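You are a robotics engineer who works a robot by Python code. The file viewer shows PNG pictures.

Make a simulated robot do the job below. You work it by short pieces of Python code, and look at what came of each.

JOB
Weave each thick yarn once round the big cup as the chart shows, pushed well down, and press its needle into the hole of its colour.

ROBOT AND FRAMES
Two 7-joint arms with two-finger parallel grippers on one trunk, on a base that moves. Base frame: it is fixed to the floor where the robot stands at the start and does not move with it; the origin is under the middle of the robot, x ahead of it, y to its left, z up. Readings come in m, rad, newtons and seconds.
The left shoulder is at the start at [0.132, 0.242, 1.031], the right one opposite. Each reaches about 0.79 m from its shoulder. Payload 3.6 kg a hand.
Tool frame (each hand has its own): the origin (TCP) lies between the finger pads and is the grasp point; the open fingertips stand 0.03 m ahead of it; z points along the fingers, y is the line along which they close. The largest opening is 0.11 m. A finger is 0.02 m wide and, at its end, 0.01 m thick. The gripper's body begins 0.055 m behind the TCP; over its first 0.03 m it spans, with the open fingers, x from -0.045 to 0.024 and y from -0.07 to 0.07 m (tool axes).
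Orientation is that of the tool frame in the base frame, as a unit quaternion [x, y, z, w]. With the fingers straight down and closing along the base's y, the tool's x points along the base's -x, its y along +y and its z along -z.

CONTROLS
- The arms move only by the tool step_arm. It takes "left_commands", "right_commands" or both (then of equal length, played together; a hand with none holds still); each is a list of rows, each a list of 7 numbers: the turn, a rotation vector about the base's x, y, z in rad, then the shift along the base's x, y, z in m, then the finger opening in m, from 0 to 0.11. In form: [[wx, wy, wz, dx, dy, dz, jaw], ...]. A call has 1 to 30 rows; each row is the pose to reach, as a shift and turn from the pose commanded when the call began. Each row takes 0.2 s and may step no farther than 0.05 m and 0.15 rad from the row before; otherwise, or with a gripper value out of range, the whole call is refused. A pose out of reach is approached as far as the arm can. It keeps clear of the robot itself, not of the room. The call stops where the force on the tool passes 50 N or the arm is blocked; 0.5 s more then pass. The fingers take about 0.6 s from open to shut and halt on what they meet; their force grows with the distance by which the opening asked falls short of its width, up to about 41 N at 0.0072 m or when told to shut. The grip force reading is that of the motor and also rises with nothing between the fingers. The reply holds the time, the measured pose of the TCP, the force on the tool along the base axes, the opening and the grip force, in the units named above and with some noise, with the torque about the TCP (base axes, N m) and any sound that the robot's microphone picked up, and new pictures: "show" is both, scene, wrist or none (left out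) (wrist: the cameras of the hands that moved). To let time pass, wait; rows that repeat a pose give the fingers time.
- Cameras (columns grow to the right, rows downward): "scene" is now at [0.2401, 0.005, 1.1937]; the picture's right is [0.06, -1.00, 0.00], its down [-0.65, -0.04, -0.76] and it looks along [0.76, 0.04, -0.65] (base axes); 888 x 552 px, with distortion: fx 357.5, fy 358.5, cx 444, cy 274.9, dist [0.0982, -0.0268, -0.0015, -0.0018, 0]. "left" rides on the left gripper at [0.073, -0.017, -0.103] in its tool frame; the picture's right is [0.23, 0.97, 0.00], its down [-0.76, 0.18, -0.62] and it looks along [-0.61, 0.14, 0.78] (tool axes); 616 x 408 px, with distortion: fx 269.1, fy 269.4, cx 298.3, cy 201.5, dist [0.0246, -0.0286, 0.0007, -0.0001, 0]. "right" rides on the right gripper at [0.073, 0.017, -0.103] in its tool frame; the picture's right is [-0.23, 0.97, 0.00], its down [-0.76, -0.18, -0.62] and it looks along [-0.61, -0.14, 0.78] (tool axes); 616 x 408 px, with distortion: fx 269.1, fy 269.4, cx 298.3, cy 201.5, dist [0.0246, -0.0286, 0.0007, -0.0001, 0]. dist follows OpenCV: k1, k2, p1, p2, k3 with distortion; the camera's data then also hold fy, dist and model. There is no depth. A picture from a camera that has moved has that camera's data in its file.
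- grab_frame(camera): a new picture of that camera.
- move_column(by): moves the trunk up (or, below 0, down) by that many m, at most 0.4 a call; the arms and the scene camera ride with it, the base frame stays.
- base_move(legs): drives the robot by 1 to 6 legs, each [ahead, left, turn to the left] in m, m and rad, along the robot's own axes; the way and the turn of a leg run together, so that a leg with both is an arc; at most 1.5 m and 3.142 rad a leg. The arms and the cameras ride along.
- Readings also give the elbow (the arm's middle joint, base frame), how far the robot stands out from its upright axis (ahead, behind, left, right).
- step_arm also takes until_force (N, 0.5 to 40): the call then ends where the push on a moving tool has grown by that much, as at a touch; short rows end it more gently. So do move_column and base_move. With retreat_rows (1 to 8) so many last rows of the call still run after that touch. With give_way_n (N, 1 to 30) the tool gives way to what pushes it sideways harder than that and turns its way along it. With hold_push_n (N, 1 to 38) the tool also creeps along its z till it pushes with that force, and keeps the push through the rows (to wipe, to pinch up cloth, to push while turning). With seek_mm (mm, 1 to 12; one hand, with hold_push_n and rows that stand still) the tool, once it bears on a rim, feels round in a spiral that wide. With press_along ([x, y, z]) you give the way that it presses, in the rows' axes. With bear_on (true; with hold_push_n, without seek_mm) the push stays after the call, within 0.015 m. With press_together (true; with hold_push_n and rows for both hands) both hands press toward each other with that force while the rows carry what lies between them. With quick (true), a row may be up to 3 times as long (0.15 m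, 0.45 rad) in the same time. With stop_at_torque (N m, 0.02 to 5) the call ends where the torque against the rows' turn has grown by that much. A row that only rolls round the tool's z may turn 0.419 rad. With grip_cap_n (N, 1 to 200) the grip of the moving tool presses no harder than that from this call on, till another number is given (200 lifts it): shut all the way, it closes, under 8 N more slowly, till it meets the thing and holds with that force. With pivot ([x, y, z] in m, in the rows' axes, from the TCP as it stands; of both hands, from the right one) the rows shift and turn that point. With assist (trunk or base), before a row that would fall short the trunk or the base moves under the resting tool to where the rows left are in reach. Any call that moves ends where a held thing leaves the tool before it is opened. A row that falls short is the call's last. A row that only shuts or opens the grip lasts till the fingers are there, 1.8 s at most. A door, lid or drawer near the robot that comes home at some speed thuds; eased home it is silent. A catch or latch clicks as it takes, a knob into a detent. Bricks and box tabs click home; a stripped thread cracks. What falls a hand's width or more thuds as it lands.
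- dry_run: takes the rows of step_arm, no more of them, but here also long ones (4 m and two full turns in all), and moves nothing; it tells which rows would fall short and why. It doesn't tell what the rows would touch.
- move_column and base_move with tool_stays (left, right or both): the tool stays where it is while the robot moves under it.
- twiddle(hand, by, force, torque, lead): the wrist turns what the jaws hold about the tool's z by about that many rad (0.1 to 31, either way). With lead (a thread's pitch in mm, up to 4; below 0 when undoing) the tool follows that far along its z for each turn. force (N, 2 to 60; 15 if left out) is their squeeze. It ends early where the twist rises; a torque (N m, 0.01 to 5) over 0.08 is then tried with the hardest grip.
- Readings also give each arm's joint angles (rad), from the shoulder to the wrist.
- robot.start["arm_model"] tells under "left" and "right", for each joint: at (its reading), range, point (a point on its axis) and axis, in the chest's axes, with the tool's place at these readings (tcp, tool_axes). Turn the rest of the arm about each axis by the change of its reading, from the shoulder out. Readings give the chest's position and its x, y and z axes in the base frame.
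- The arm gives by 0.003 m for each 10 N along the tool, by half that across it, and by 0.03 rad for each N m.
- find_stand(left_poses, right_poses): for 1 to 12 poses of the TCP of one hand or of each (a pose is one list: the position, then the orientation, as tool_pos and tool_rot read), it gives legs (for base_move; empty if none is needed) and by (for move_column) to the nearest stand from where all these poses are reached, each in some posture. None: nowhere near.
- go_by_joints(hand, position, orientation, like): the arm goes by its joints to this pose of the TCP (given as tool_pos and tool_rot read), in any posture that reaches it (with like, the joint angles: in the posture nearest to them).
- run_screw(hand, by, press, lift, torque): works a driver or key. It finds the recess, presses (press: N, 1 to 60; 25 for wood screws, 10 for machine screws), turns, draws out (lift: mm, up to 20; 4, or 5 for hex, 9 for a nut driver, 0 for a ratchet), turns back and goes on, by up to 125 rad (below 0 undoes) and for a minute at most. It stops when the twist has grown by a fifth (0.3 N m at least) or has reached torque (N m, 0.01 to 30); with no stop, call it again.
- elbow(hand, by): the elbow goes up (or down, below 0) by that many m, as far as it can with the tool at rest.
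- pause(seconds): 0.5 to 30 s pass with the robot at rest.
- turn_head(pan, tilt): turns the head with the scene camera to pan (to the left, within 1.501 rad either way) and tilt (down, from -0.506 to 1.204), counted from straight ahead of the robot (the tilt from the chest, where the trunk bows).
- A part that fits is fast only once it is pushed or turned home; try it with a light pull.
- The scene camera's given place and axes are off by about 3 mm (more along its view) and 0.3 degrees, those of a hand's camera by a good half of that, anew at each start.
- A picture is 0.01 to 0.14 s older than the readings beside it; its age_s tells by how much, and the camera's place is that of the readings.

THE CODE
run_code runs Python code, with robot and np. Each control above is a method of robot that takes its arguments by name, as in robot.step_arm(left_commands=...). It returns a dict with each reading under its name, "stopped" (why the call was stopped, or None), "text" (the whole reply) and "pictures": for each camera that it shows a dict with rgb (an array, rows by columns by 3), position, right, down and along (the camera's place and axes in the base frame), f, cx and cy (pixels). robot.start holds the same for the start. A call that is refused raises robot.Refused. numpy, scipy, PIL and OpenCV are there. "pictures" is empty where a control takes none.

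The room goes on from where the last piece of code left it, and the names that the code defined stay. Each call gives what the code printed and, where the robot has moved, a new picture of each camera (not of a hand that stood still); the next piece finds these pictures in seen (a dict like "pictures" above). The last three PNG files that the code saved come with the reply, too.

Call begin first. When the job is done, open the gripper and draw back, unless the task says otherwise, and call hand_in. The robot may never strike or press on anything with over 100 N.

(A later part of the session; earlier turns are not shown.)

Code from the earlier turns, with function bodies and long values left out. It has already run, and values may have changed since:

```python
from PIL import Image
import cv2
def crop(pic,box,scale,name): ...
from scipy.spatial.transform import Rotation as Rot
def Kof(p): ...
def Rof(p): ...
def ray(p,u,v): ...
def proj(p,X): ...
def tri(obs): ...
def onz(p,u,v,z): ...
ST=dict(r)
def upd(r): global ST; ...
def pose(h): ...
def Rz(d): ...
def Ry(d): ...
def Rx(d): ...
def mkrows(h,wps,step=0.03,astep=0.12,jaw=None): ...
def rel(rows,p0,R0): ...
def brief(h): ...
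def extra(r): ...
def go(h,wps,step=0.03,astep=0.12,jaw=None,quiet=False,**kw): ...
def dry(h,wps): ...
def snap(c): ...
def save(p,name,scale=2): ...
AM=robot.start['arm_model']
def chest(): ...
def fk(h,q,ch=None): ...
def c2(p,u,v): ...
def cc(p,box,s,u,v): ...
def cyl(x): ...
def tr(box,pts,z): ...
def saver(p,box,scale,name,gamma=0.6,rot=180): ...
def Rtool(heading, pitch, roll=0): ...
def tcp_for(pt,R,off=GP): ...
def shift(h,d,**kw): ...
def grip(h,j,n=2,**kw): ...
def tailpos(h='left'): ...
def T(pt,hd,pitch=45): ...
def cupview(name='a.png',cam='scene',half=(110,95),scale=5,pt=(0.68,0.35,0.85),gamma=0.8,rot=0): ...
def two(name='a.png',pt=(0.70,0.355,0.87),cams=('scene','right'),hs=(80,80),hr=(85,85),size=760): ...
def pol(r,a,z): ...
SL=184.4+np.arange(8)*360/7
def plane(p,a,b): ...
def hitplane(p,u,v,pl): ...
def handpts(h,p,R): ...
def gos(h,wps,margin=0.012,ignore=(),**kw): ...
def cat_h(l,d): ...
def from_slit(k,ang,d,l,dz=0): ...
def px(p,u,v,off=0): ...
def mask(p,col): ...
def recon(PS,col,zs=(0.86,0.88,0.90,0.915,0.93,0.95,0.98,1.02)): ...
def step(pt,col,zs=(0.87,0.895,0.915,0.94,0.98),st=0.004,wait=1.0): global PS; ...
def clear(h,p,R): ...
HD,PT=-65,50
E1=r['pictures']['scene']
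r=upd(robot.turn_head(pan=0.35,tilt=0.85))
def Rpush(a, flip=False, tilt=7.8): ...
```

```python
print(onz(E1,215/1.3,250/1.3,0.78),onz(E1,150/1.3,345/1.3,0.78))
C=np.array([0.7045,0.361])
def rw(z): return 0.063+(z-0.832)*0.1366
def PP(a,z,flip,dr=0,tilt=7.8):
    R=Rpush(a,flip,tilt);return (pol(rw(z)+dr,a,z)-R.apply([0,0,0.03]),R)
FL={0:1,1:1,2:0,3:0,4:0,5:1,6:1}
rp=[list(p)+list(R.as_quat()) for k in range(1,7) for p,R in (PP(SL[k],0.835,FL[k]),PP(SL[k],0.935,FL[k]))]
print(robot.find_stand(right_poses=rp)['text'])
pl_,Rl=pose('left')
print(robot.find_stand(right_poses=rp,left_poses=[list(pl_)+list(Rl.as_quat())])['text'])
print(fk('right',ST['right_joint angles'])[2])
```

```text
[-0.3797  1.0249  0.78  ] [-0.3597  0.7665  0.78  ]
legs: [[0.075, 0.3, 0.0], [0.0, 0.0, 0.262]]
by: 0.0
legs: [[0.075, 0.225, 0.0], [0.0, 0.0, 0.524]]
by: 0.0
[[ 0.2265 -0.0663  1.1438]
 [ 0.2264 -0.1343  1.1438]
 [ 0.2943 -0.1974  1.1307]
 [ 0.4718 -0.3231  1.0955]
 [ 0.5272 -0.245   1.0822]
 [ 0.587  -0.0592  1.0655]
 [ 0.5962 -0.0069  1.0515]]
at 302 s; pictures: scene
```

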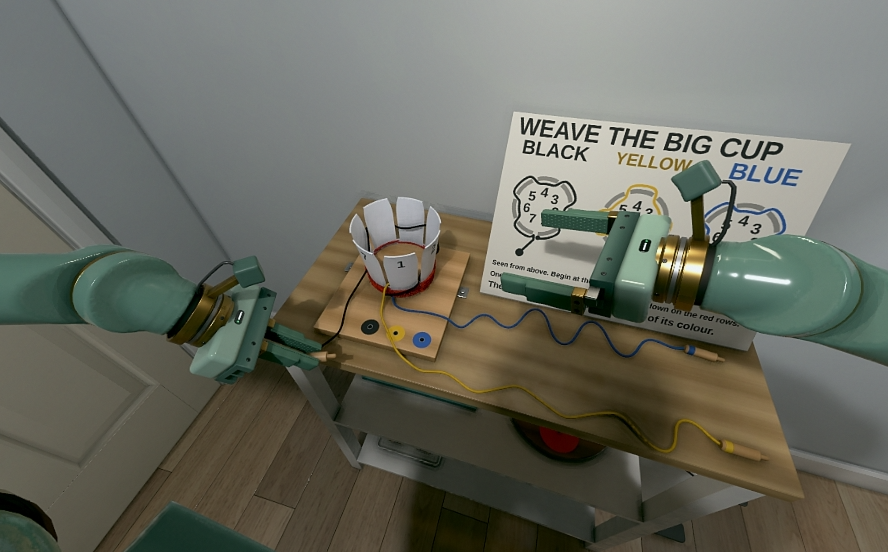

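```python
from scipy.optimize import least_squares
def chest_at(bx,by,bh,cz=1.141):
    f=(cz-1.036)/(1.141-1.036);dx=0.115+(0.070-0.115)*f;pit=0.319+(0.194-0.319)*f
    Rb=Rz(bh).as_matrix();return np.array([bx,by,0])+Rb@[dx,0,cz],Rb@Rot.from_euler('y',pit).as_matrix()
def ik(h,p,R,q0,ch=None,m=0.05):
    rg=np.array(AM[h]['range']);lo,hi=rg[:,0]+m,rg[:,1]-m;Rm=R.as_matrix();q0=np.clip(q0,lo+1e-3,hi-1e-3)
    def f(q):
        t,Rq,_,_=fk(h,q,ch);return np.r_[(t-p)*10,Rot.from_matrix(Rq@Rm.T).as_rotvec(),0.003*(q-q0)]
    s=least_squares(f,q0,bounds=(lo,hi),max_nfev=40);e=f(s.x)
    return s.x,np.linalg.norm(e[:3])/10,np.linalg.norm(e[3:6])
qn=np.array([2.0,0.4,-1.6,1.3,-1.7,1.9,-0.5])
for st in [(0.16,0.40,4),(0.16,0.40,15),(0.16,0.46,4),(0.15,0.36,20)]:
    ch=chest_at(*st);print(st)
    for k in (3,4,5):
        for z in (0.835,0.935):
            q,e1,e2=ik('right',*PP(SL[k],z,FL[k]),qn,ch);print('  ',k,z,np.round(q,2),round(e1,3),round(e2,3))
```

```text
(0.16, 0.4, 4)
   3 0.835 [ 1.72  0.23 -1.8   0.98 -1.85  1.67 -0.91] 0.0 0.0
   3 0.935 [ 1.9   0.23 -1.81  0.94 -1.81  1.87 -1.04] 0.0 0.0
   4 0.835 [ 1.73 -0.02 -1.91  0.75 -1.84  1.75 -1.82] 0.0 0.0
   4 0.935 [ 1.9  -0.08 -1.91  0.65 -1.82  1.96 -1.98] 0.0 0.0
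   5 0.835 [ 1.7   0.02 -1.77  1.09 -2.14  1.81  0.73] 0.0 0.0
   5 0.935 [ 1.9  -0.01 -1.76  1.07 -2.04  1.96  0.64] 0.0 0.0
(0.16, 0.4, 15)
   3 0.835 [ 1.73  0.61 -1.8   1.33 -1.88  1.62 -0.73] 0.0 0.0
   3 0.935 [ 1.93  0.61 -1.81  1.3  -1.84  1.83 -0.86] 0.0 0.0
   4 0.835 [ 1.78  0.37 -1.91  1.18 -1.86  1.67 -1.57] 0.0 0.0
   4 0.935 [ 1.97  0.34 -1.91  1.13 -1.82  1.87 -1.7 ] 0.0 0.0
   5 0.835 [ 1.67  0.36 -1.71  1.41 -2.23  1.85  0.89] 0.0 0.0
   5 0.935 [ 1.89  0.33 -1.71  1.4  -2.11  2.    0.8 ] 0.0 0.0
(0.16, 0.46, 4)
   3 0.835 [ 1.73  0.39 -1.82  1.1  -1.85  1.66 -0.95] 0.0 0.0
   3 0.935 [ 1.92  0.38 -1.83  1.06 -1.82  1.86 -1.08] 0.0 0.0
   4 0.835 [ 1.77  0.18 -1.92  0.98 -1.85  1.7  -1.78] 0.0 0.0
   4 0.935 [ 1.94  0.14 -1.92  0.91 -1.81  1.9  -1.92] 0.0 0.0
   5 0.835 [ 1.69  0.22 -1.74  1.3  -2.19  1.82  0.74] 0.0 0.0
   5 0.935 [ 1.9   0.19 -1.74  1.29 -2.08  1.96  0.66] 0.0 0.0
(0.15, 0.36, 20)
   3 0.835 [ 1.73  0.64 -1.79  1.32 -1.88  1.62 -0.68] 0.0 0.0
   3 0.935 [ 1.93  0.64 -1.81  1.3  -1.85  1.82 -0.8 ] 0.0 0.0
   4 0.835 [ 1.78  0.39 -1.9   1.15 -1.85  1.67 -1.54] 0.0 0.0
   4 0.935 [ 1.96  0.37 -1.91  1.1  -1.82  1.87 -1.67] 0.0 0.0
   5 0.835 [ 1.67  0.37 -1.71  1.36 -2.22  1.85  0.91] 0.0 0.0
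   5 0.935 [ 1.89  0.34 -1.72  1.35 -2.11  2.    0.83] 0.0 0.0
at 302 s; pictures: none, as the robot has not moved
```

```python
gos('right',[((0.56,-0.18,1.09),Rtool(55,45))])
HD,PT=-40,55
gos('left',[T((0.50,0.52,0.865),HD,PT)],step=0.008,astep=0.04)
print(np.round(ik('left',*pose('left'),np.array(ST['left_joint angles']),chest_at(0.135,0.38,15))[0],2))
r=upd(robot.base_move(legs=[[-0.005,0.273,0.0],[0,0,0.26]],tool_stays='left'));print(r['text'])
```

```text
right: p=[ 0.5593 -0.1816  1.0908] q=[ 0.82   0.427  0.338 -0.176] F=[-0.2, -0.5, 0.3] M=[-0.01, 0.0, 0.0] open=0.1097 gf=0.0 J=[2.21, 1.583, -1.712, 2.253, -1.504, 1.243, -0.644] stop=None
left: p=[0.5042 0.5145 0.8856] q=[ 0.896 -0.328  0.282  0.103] F=[0.2, 0.4, -0.5] M=[0.03, 0.01, 0.03] open=0.0126 gf=40.9 J=[1.038, 1.866, -1.386, 2.21, -1.503, 0.562, -0.717] stop=None
[ 1.26  0.67 -1.45  2.36 -2.79  1.46  0.29]
t: 311.2
left_tool_pos: [0.5033, 0.5142, 0.8853]
left_tool_rot: [0.895, -0.33, 0.283, 0.103]
left_ft_force: [0.1, -0.4, -0.3]
left_moment: [0.0, -0.05, 0.02]
left_opening: 0.0126
left_gripper_force: 41.2
left_joint angles: [1.007, 1.627, -1.307, 2.491, -2.36, 0.771, 0.154]
left_elbow: [0.2384, 0.7863, 1.143]
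right_tool_pos: [0.5558, -0.058, 1.0894]
right_tool_rot: [0.82, 0.427, 0.338, -0.175]
right_ft_force: [-0.5, -0.6, 0.9]
right_moment: [-0.01, -0.01, -0.02]
right_opening: 0.1097
right_gripper_force: 0.1
right_joint angles: [2.208, 1.58, -1.712, 2.253, -1.508, 1.243, -0.641]
right_elbow: [0.2459, -0.3262, 1.151]
trunk travel left (down, up): [-0.26, 0.503]
robot x, y, heading: [0.1376, 0.2282, -0.0]
stands out: [0.489, 0.309, 0.622, 0.619]
chest position: [0.2032, 0.2305, 1.1477]
chest axes: [[0.9826, -0.0016, -0.1855], [0.0016, 1.0, -0.0003], [0.1855, 0.0, 0.9826]]
head pan, tilt: [0.351, 0.848]
cut short: leg 1
at 311 s; pictures: scene, right, left
```

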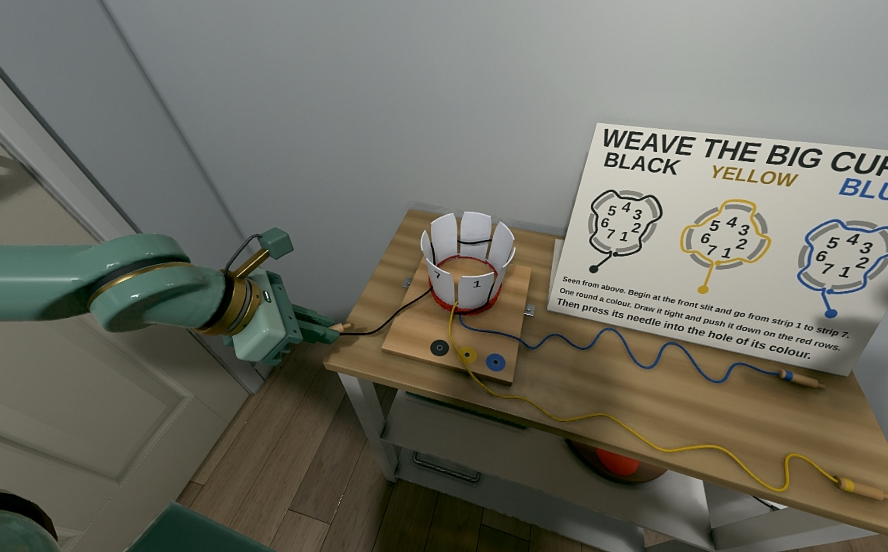

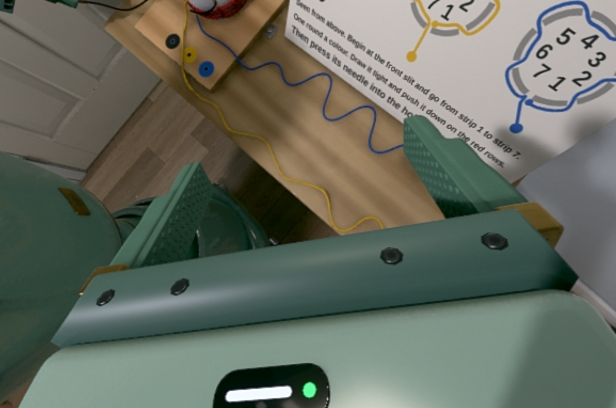

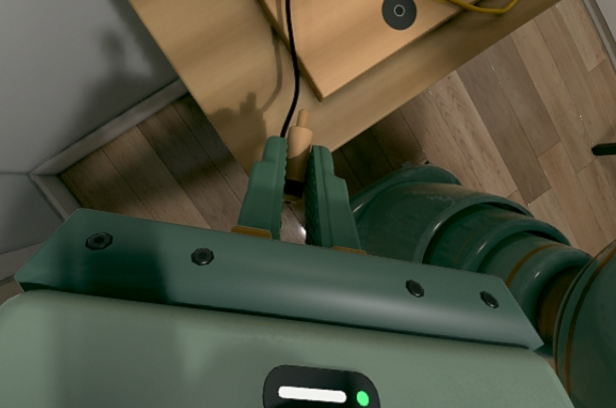

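```python
HD,PT=-50,72
gos('left',[T((0.515,0.53,0.86),HD,PT)],step=0.008,astep=0.04)
r=upd(robot.base_move(legs=[[0,0,0.26],[0.039,0.145,0.0]],tool_stays='left'));print(r['text'])
r=upd(robot.turn_head(pan=-0.2,tilt=0.85))
```

```text
left: p=[0.5234 0.5202 0.8795] q=[ 0.896 -0.416  0.141  0.067] F=[-0.2, 1.1, 0.5] M=[0.01, -0.02, -0.02] open=0.0126 gf=41.6 J=[1.117, 1.414, -1.22, 2.334, -2.225, 1.321, -0.311] stop=None
t: 319.4
left_tool_pos: [0.5229, 0.5217, 0.8771]
left_tool_rot: [0.895, -0.418, 0.14, 0.065]
left_ft_force: [-0.9, 0.2, 0.5]
left_moment: [0.01, 0.03, 0.02]
left_opening: 0.0126
left_gripper_force: 41.0
left_joint angles: [1.312, 0.534, -1.393, 2.126, -2.574, 1.721, -0.124]
left_elbow: [0.3748, 0.8339, 1.0258]
right_tool_pos: [0.6159, 0.2096, 1.0892]
right_tool_rot: [0.759, 0.528, 0.312, -0.219]
right_ft_force: [-0.7, 0.6, 0.7]
right_moment: [-0.02, 0.02, 0.0]
right_opening: 0.1097
right_gripper_force: 0.1
right_joint angles: [2.208, 1.58, -1.712, 2.253, -1.508, 1.243, -0.641]
right_elbow: [0.3832, -0.126, 1.1513]
trunk travel left (down, up): [-0.26, 0.503]
robot x, y, heading: [0.1378, 0.3826, 0.253]
stands out: [0.49, 0.304, 0.439, 0.62]
chest position: [0.2026, 0.3994, 1.1471]
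chest axes: [[0.951, 0.2468, -0.1862], [-0.2511, 0.968, 0.0005], [0.1803, 0.0462, 0.9825]]
head pan, tilt: [0.351, 0.848]
at 321 s; pictures: scene, right, left
```

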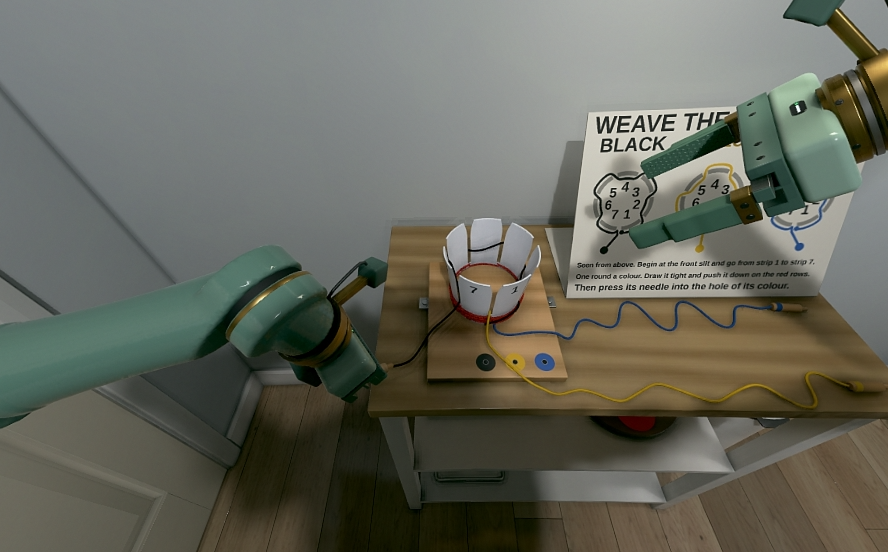

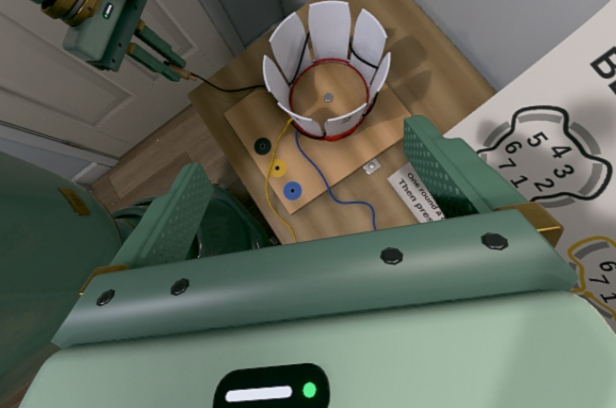

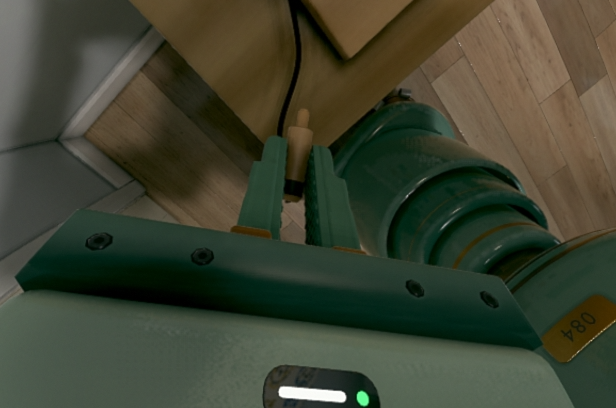

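```python
def corners(c=None,z=0.9125,r=0.074,a0=184.4):
    c=C if c is None else c;o=[]
    for k in range(7):
        for s in (7.6,360/7-7.6):
            a=np.radians(a0+k*360/7+s);o.append([c[0]+r*np.cos(a),c[1]+r*np.sin(a),z])
    return np.array(o)
def overlay(p,X,name,half=(130,100),scale=5,pt=None):
    uv=proj(p,X);u,v=(uv.mean(0) if pt is None else proj(p,pt)[0]).astype(int);box=(u-half[0],v-half[1],u+half[0],v+half[1])
    im=np.array(Image.fromarray(p['rgb']).crop(box).resize((2*half[0]*scale,2*half[1]*scale),Image.LANCZOS))
    for a in (uv+.5-box[:2])*scale: cv2.circle(im,(int(a[0]),int(a[1])),3,(255,0,255),-1)
    Image.fromarray(im).save(name);p['box']=box;p['scale']=scale
    return np.round((uv+.5-box[:2])*scale).astype(int).tolist()
gos('right',[((0.66,0.30,1.05),Rtool(60,65)),((0.70,0.35,0.99),Rtool(60,80))])
Q1=snap('right');print(overlay(Q1,corners(),'a.png'))
gos('right',[((0.72,0.35,0.99),Rtool(-10,85))])
Q2=snap('right');print(overlay(Q2,corners(),'b.png'))
```

```text
right: p=[0.7027 0.3516 0.9905] q=[ 0.862  0.5    0.074 -0.04 ] F=[0.4, 0.0, 0.1] M=[-0.03, 0.0, -0.01] open=0.1097 gf=0.2 J=[2.068, 0.688, -1.892, 1.735, -1.822, 1.485, -0.227] stop=None
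[[394, 928], [661, 1002], [776, 989], [1026, 852], [1106, 751], [1187, 429], [1158, 277], [913, -20], [754, -80], [368, -6], [247, 103], [125, 442], [141, 584], [296, 853]]
right: p=[0.7175 0.3489 0.9882] q=[ 0.995 -0.088  0.047  0.002] F=[0.2, 0.2, -0.7] M=[0.03, 0.02, 0.03] open=0.1097 gf=0.0 J=[2.039, 0.593, -1.868, 1.616, -1.948, 1.691, 0.904] stop=None
[[906, 883], [1102, 699], [1149, 587], [1123, 274], [1042, 149], [708, -24], [544, -18], [237, 175], [172, 301], [178, 606], [234, 713], [440, 889], [545, 925], [803, 923]]
at 325 s; pictures: scene, right, a.png, b.png
```

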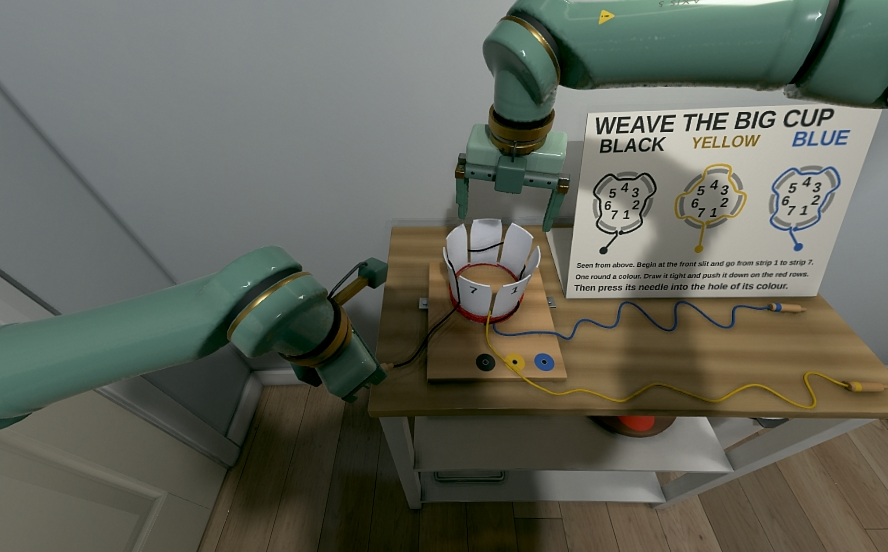

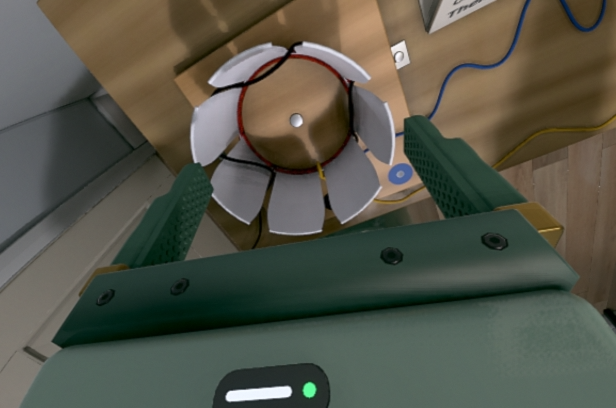

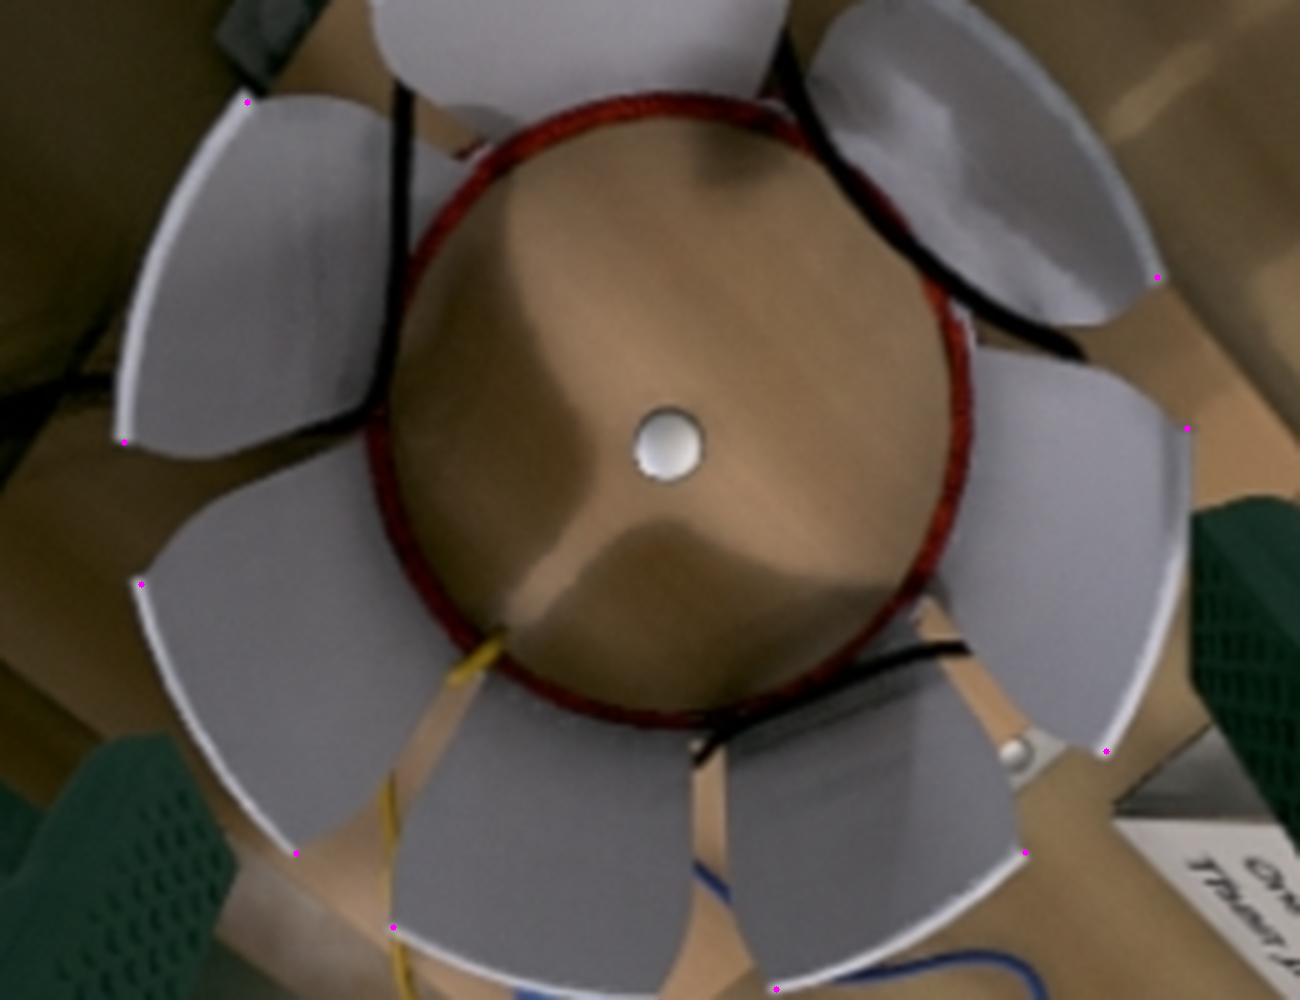

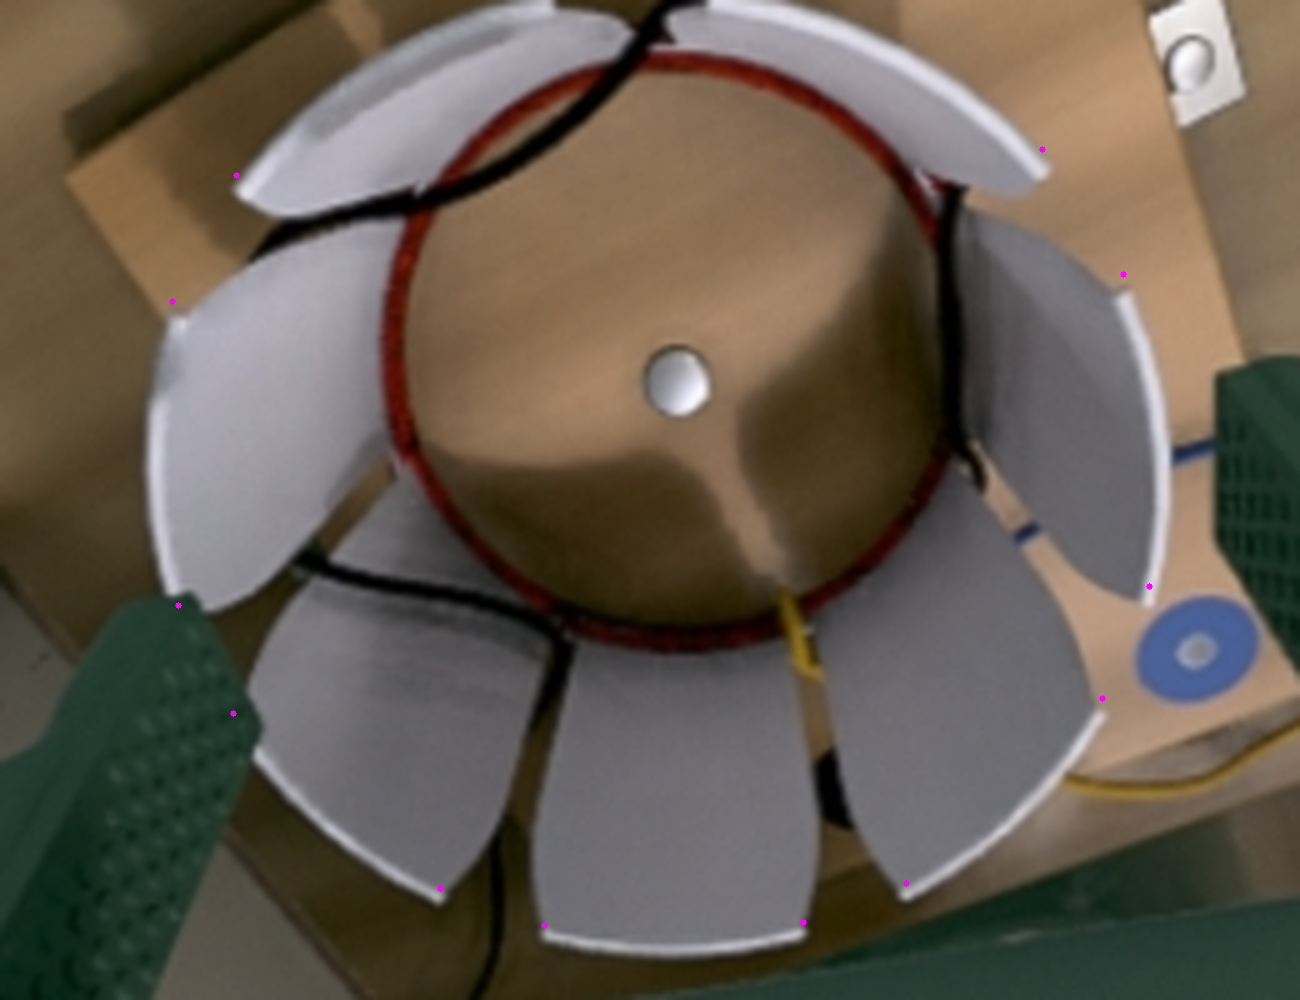

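```python
C=np.array([0.7042,0.3612])
gos('right',[PP(SL[2],0.945,FL[2])],jaw=0.010,step=0.015)
gos('right',[PP(SL[2],0.905,FL[2])],step=0.004,until_force=3,ignore=('cup',))
Q3=snap('right');saver(Q3,(200,60,420,260),5,'a.png',gamma=0.7,rot=0)
V=cupview('b.png',half=(80,80),scale=6,pt=(0.70,0.355,0.88))
```

```text
NOT MOVED: too near {'cup': np.float64(0.005)}
right: p=[0.7264 0.2869 0.9368] q=[ 0.986  0.149 -0.011 -0.067] F=[-0.6, 0.6, -0.2] M=[0.02, -0.04, -0.01] open=0.1097 gf=0.1 J=[1.916, 0.789, -1.869, 1.587, -1.805, 1.545, 0.246] stop=None
at 330 s; pictures: scene, right, a.png, b.png
```

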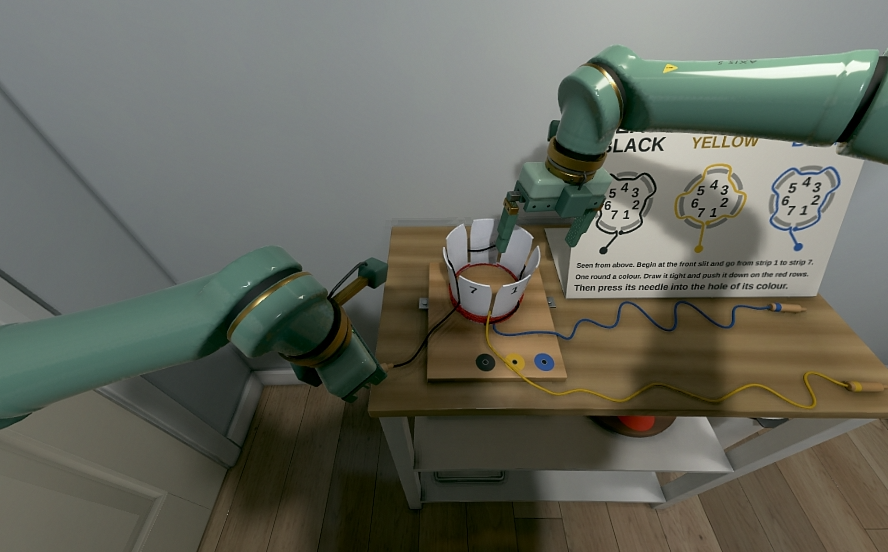

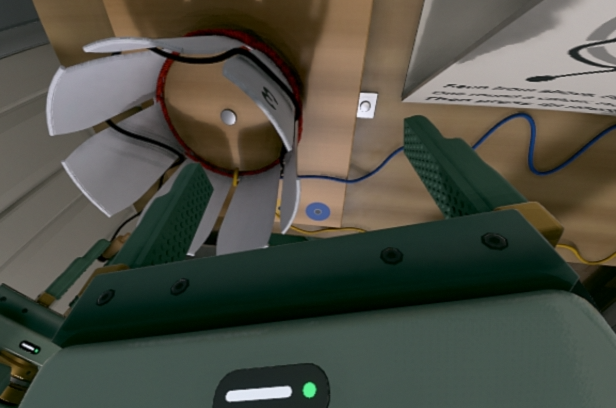

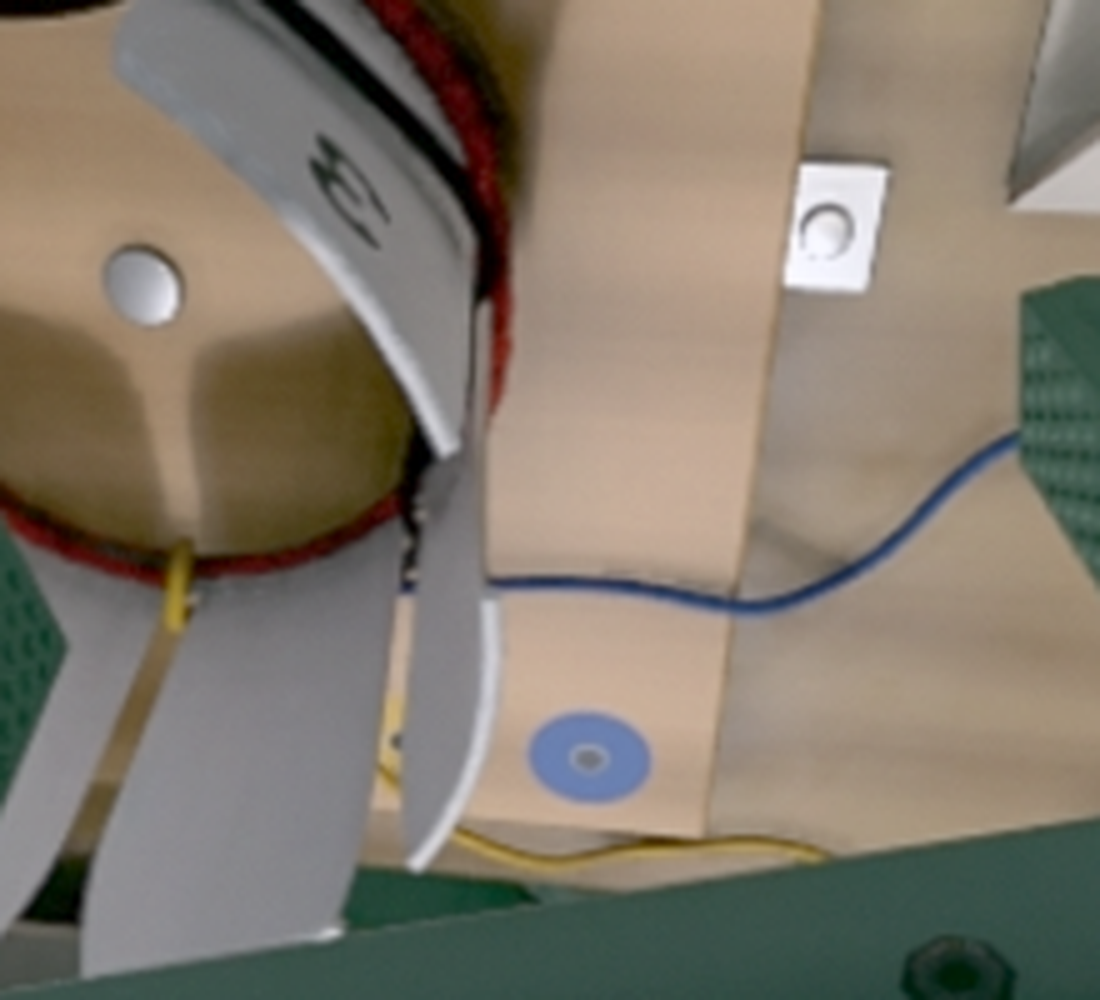

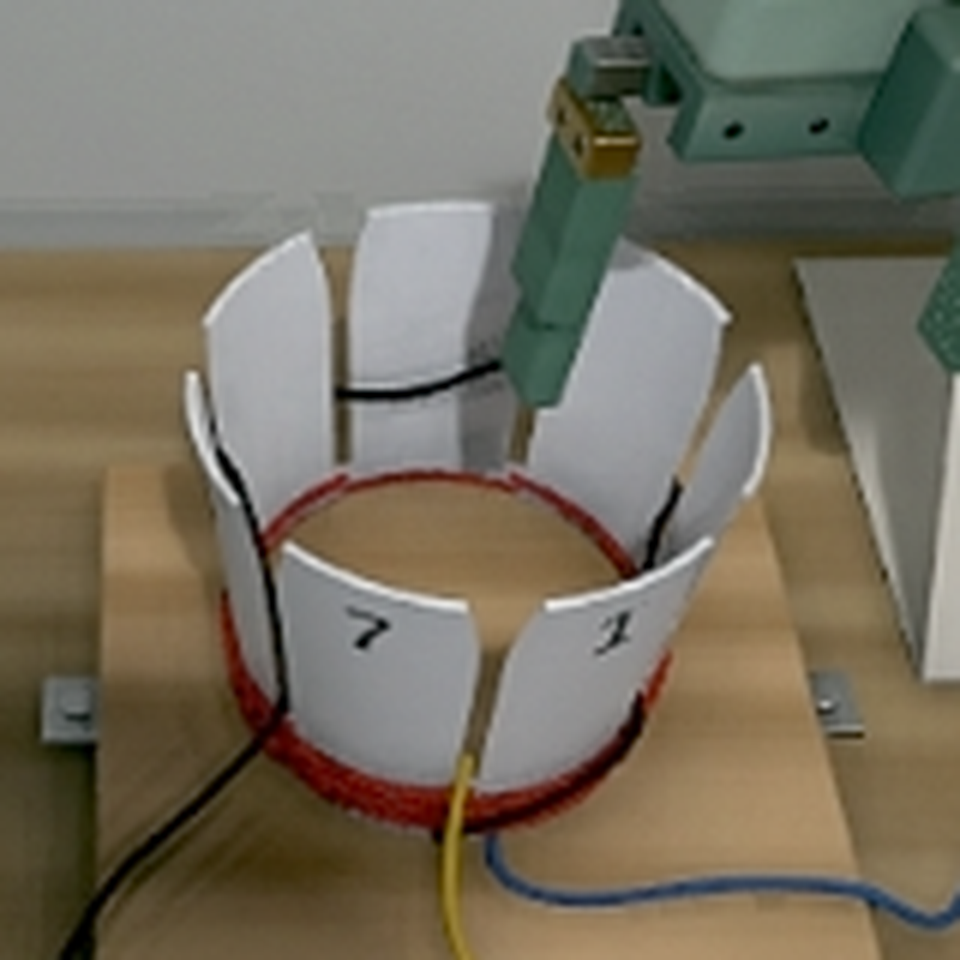

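```python
_hp0=handpts
HOLD={'left':True,'right':False}
def handpts(h,p,R):
    P=_hp0(h,p,R)
    if not HOLD[h]: P.pop(5)
    return P
_gos0=gos
def gos(h,wps,**kw):
    r=_gos0(h,wps,**kw)
    if r is None: raise RuntimeError('move refused by own check')
    return r
gos('right',[PP(SL[2],0.925,FL[2])],step=0.01,ignore=('cup',))
grip('right',0.010,n=3)
Q3=snap('right');saver(Q3,(200,60,420,260),5,'a.png',gamma=0.7,rot=0)
gos('right',[PP(SL[2],0.905,FL[2])],step=0.004,until_force=3,ignore=('cup',))
Q4=snap('right');saver(Q4,(200,60,420,260),5,'b.png',gamma=0.7,rot=0)
```

```text
right: p=[0.7272 0.2854 0.9543] q=[ 0.986  0.149 -0.011 -0.067] F=[-0.4, -0.2, 0.5] M=[-0.02, -0.02, 0.0] open=0.1097 gf=0.1 J=[1.969, 0.792, -1.878, 1.588, -1.785, 1.581, 0.227] stop=None
[] right: p=[0.7277 0.2849 0.9541] q=[ 0.987  0.148 -0.012 -0.067] F=[0.2, -0.2, 0.4] M=[-0.04, -0.02, 0.0] open=0.0102 gf=0.0 J=[1.967, 0.791, -1.878, 1.585, -1.785, 1.581, 0.225] stop=None
["stopped in row 5 (right hand): the force on the tool changed by as much as was asked; the commanded pose now lies on the row's line, as far along as the tool got"]
right: p=[0.7273 0.2861 0.9436] q=[ 0.987  0.148 -0.011 -0.067] F=[0.2, -1.4, -0.7] M=[0.0, -0.01, 0.02] open=0.0102 gf=0.0 J=[1.946, 0.789, -1.878, 1.587, -1.792, 1.56, 0.237] stop=stopped in row 5 (right hand): the force on the tool changed by as much as was asked; the commanded pose now lies on the row's line, as far along as the tool got
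at 335 s; pictures: scene, right, a.png, b.png
```

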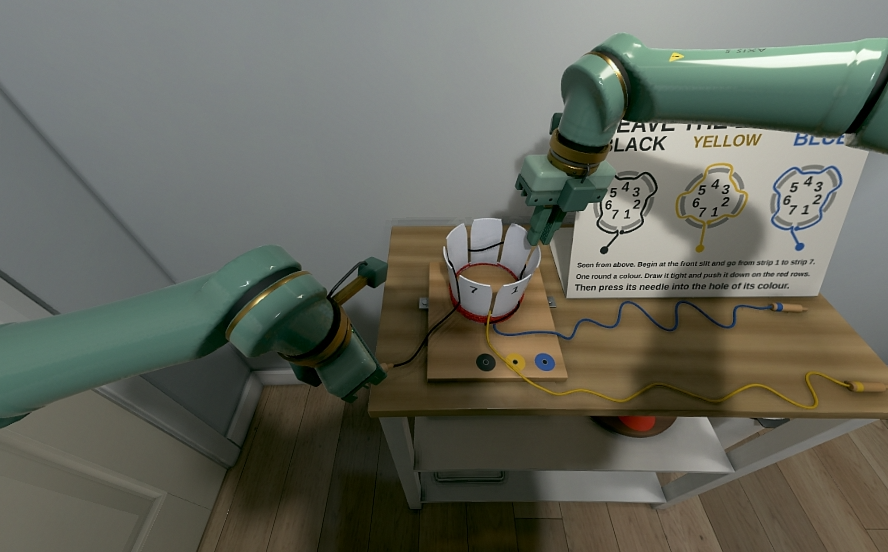

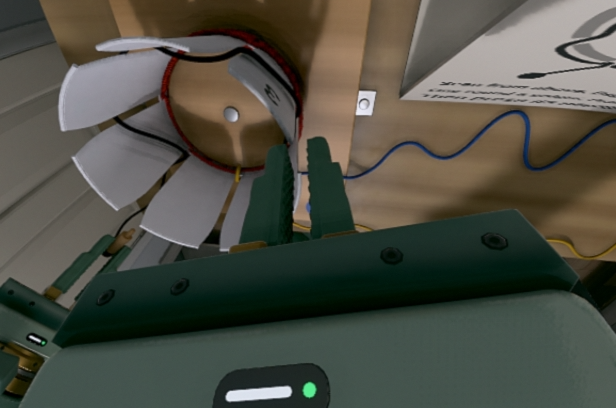

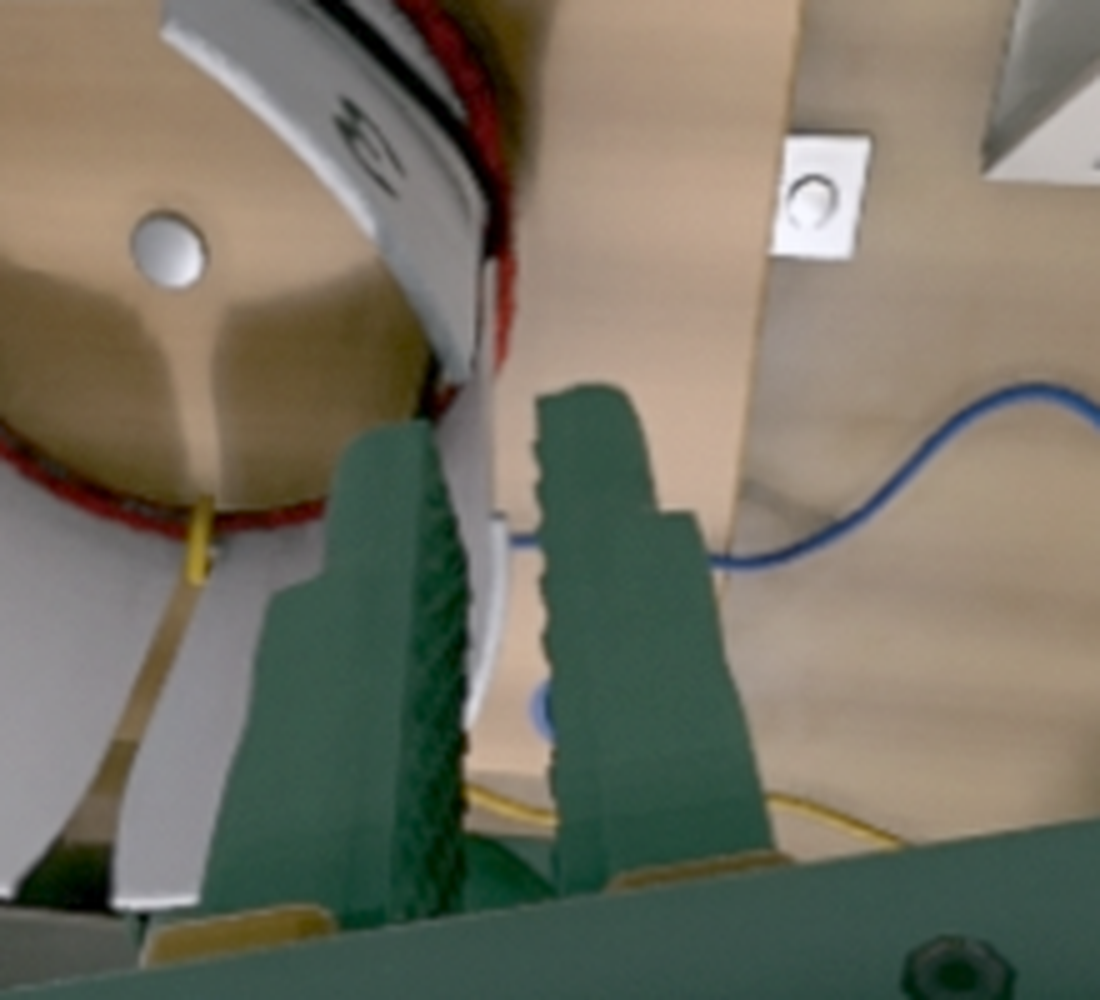

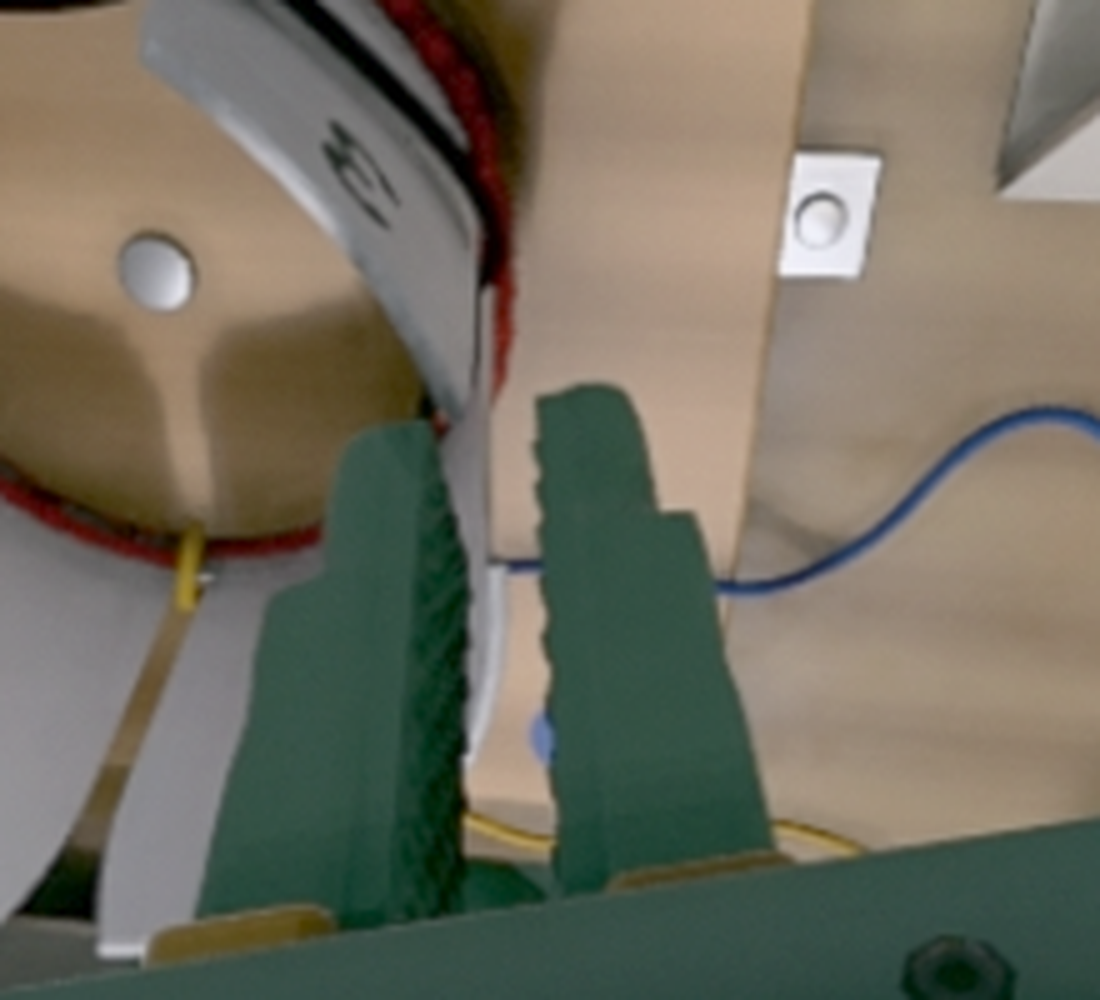

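```python
p,R=pose('right');w=ST['right_opening']/2
tips=[p+R.apply([x,y,0.03]) for x in (0.01,-0.01) for y in (-w,w)]
print((proj(Q4,tips)+.5-[200,60])*5)
print((proj(Q4,corners()[[3,4,5]])+.5-[200,60])*5)
print(R.inv().apply(corners()[[3,4]]-p))
```

```text
[[435.4293 414.125 ]
 [526.8197 394.4738]
 [478.2618 565.9304]
 [562.9523 549.207 ]]
[[511.7157 548.864 ]
 [472.0476 399.7272]
 [162.8669  34.2012]]
[[-0.0095 -0.0009  0.0315]
 [ 0.01   -0.001   0.0315]]
at 335 s; pictures: none, as the robot has not moved
```

```python
def tipc(h='right'):
    p,R=pose(h);t=p+R.apply([0,0,0.03]);c=cyl(t);return np.array([c[0]-rw(c[2]),c[1],c[2]])
shift('right',[0,0,0.005],quiet=True);grip('right',0.016,n=2)
gos('right',[PP(SL[2],0.912,FL[2],-0.002),PP(SL[2],0.885,FL[2],-0.002)],step=0.004,until_force=3,ignore=('cup',))
print(tipc())
for dr in (-0.012,0.008):
    go('right',[PP(SL[2],0.885,FL[2],dr)],step=0.0007,until_force=1.8,quiet=True);print(ST['stopped'] is not None,tipc(),ST['right_ft_force'])
    go('right',[PP(SL[2],0.885,FL[2],-0.002)],step=0.002,quiet=True)
Q4=snap('right');saver(Q4,(200,60,420,260),5,'b.png',gamma=0.7,rot=0)
```

```text
[] right: p=[0.7282 0.2883 0.9498] q=[ 0.986  0.151 -0.011 -0.066] F=[-0.2, -0.7, 0.6] M=[-0.01, 0.02, 0.0] open=0.0158 gf=0.0 J=[1.955, 0.789, -1.876, 1.588, -1.792, 1.569, 0.232] stop=None
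right: p=[0.7255 0.291  0.914 ] q=[ 0.986  0.151 -0.011 -0.066] F=[-0.5, 0.6, -0.7] M=[0.03, 0.03, -0.02] open=0.0158 gf=0.0 J=[1.881, 0.778, -1.878, 1.587, -1.815, 1.497, 0.272] stop=None
[ -0.0008 286.8042   0.8843]
True [ -0.0113 287.8063   0.8868] [0.7, -0.2, -1.0]
True [  0.0024 286.8784   0.8856] [-1.0, 1.9, -0.8]
at 347 s; pictures: scene, right, b.png
```

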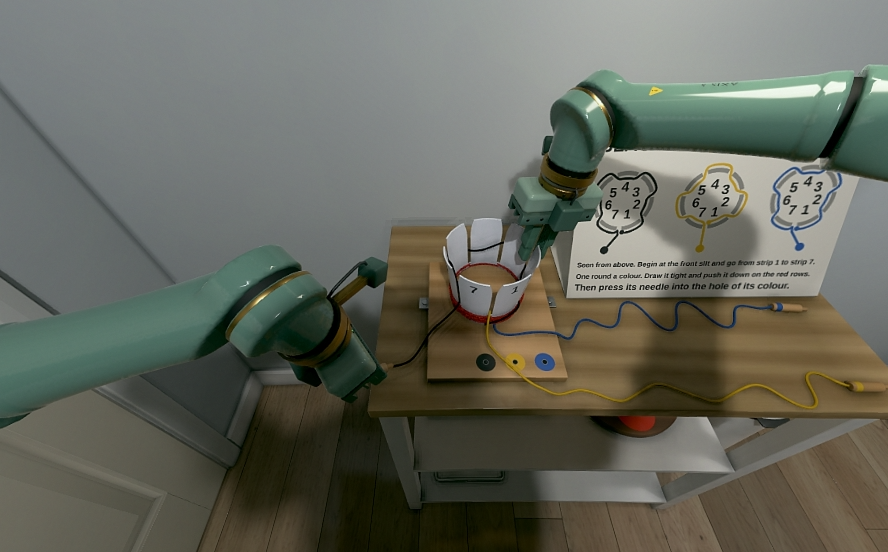

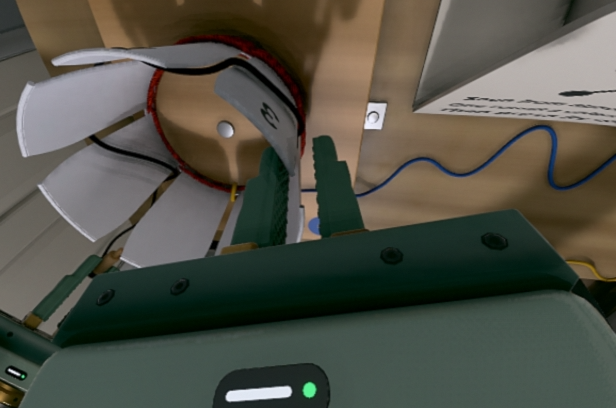

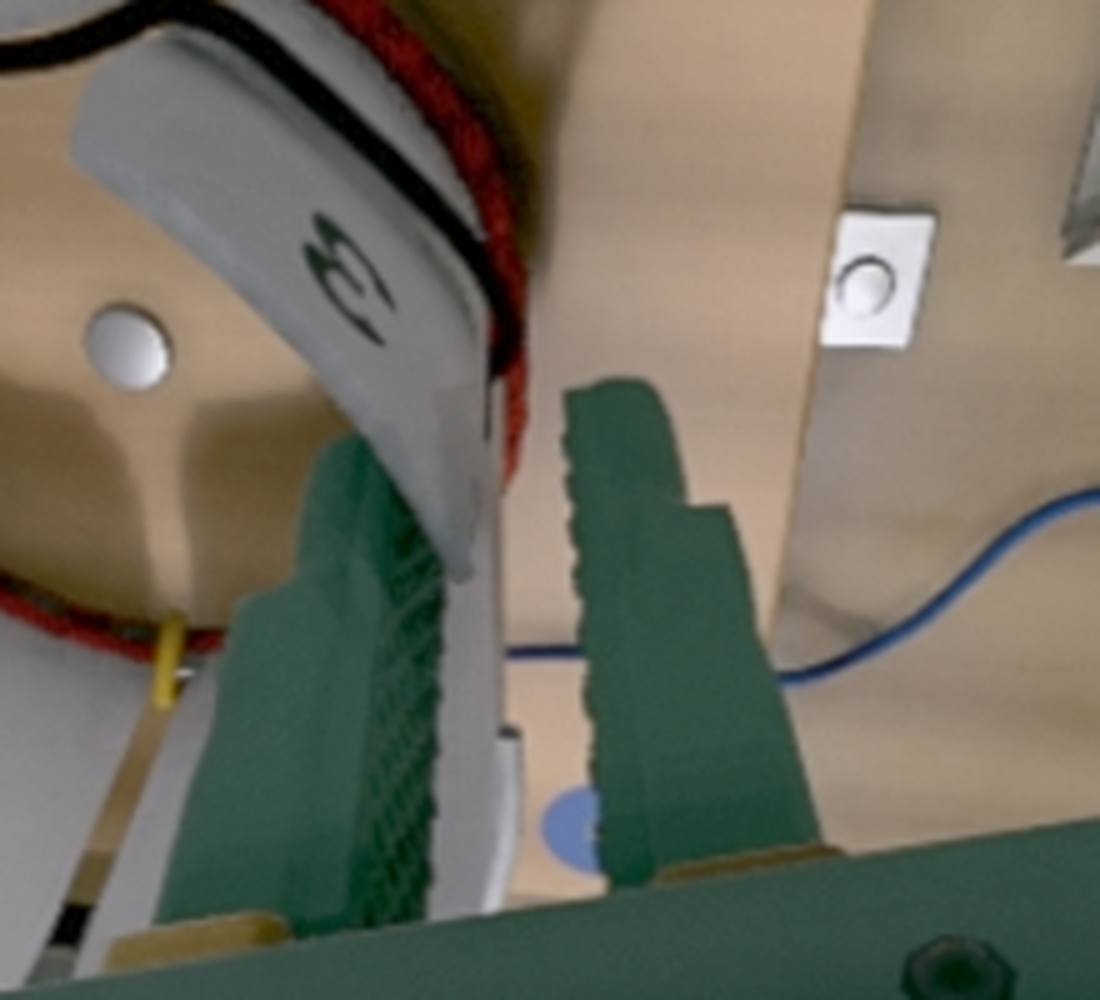

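```python
go('right',[PP(SL[2],0.885,FL[2],-0.004)],step=0.002,quiet=True)
grip('right',0.008,n=2);print(tipc())
go('right',[PP(SL[2],0.860,FL[2],-0.004),PP(SL[2],0.834,FL[2],-0.004)],step=0.003,until_force=4);print(tipc())
Q4=snap('right');saver(Q4,(200,40,420,240),5,'a.png',gamma=0.7,rot=0)
V=cupview('b.png',half=(80,80),scale=6,pt=(0.70,0.355,0.88))
```

```text
[] right: p=[0.7254 0.296  0.9129] q=[ 0.986  0.153 -0.015 -0.065] F=[0.3, -0.9, 0.2] M=[0.02, 0.02, 0.0] open=0.0082 gf=0.1 J=[1.874, 0.761, -1.874, 1.574, -1.813, 1.504, 0.271] stop=None
[ -0.0054 287.7771   0.8832]
right: p=[0.7223 0.3002 0.8647] q=[ 0.986  0.149 -0.01  -0.068] F=[0.5, 0.9, -0.8] M=[0.03, 0.05, 0.0] open=0.0082 gf=0.0 J=[1.766, 0.744, -1.873, 1.555, -1.848, 1.395, 0.33] stop=None
[ -0.0039 286.4968   0.835 ]
at 352 s; pictures: scene, right, a.png, b.png
```

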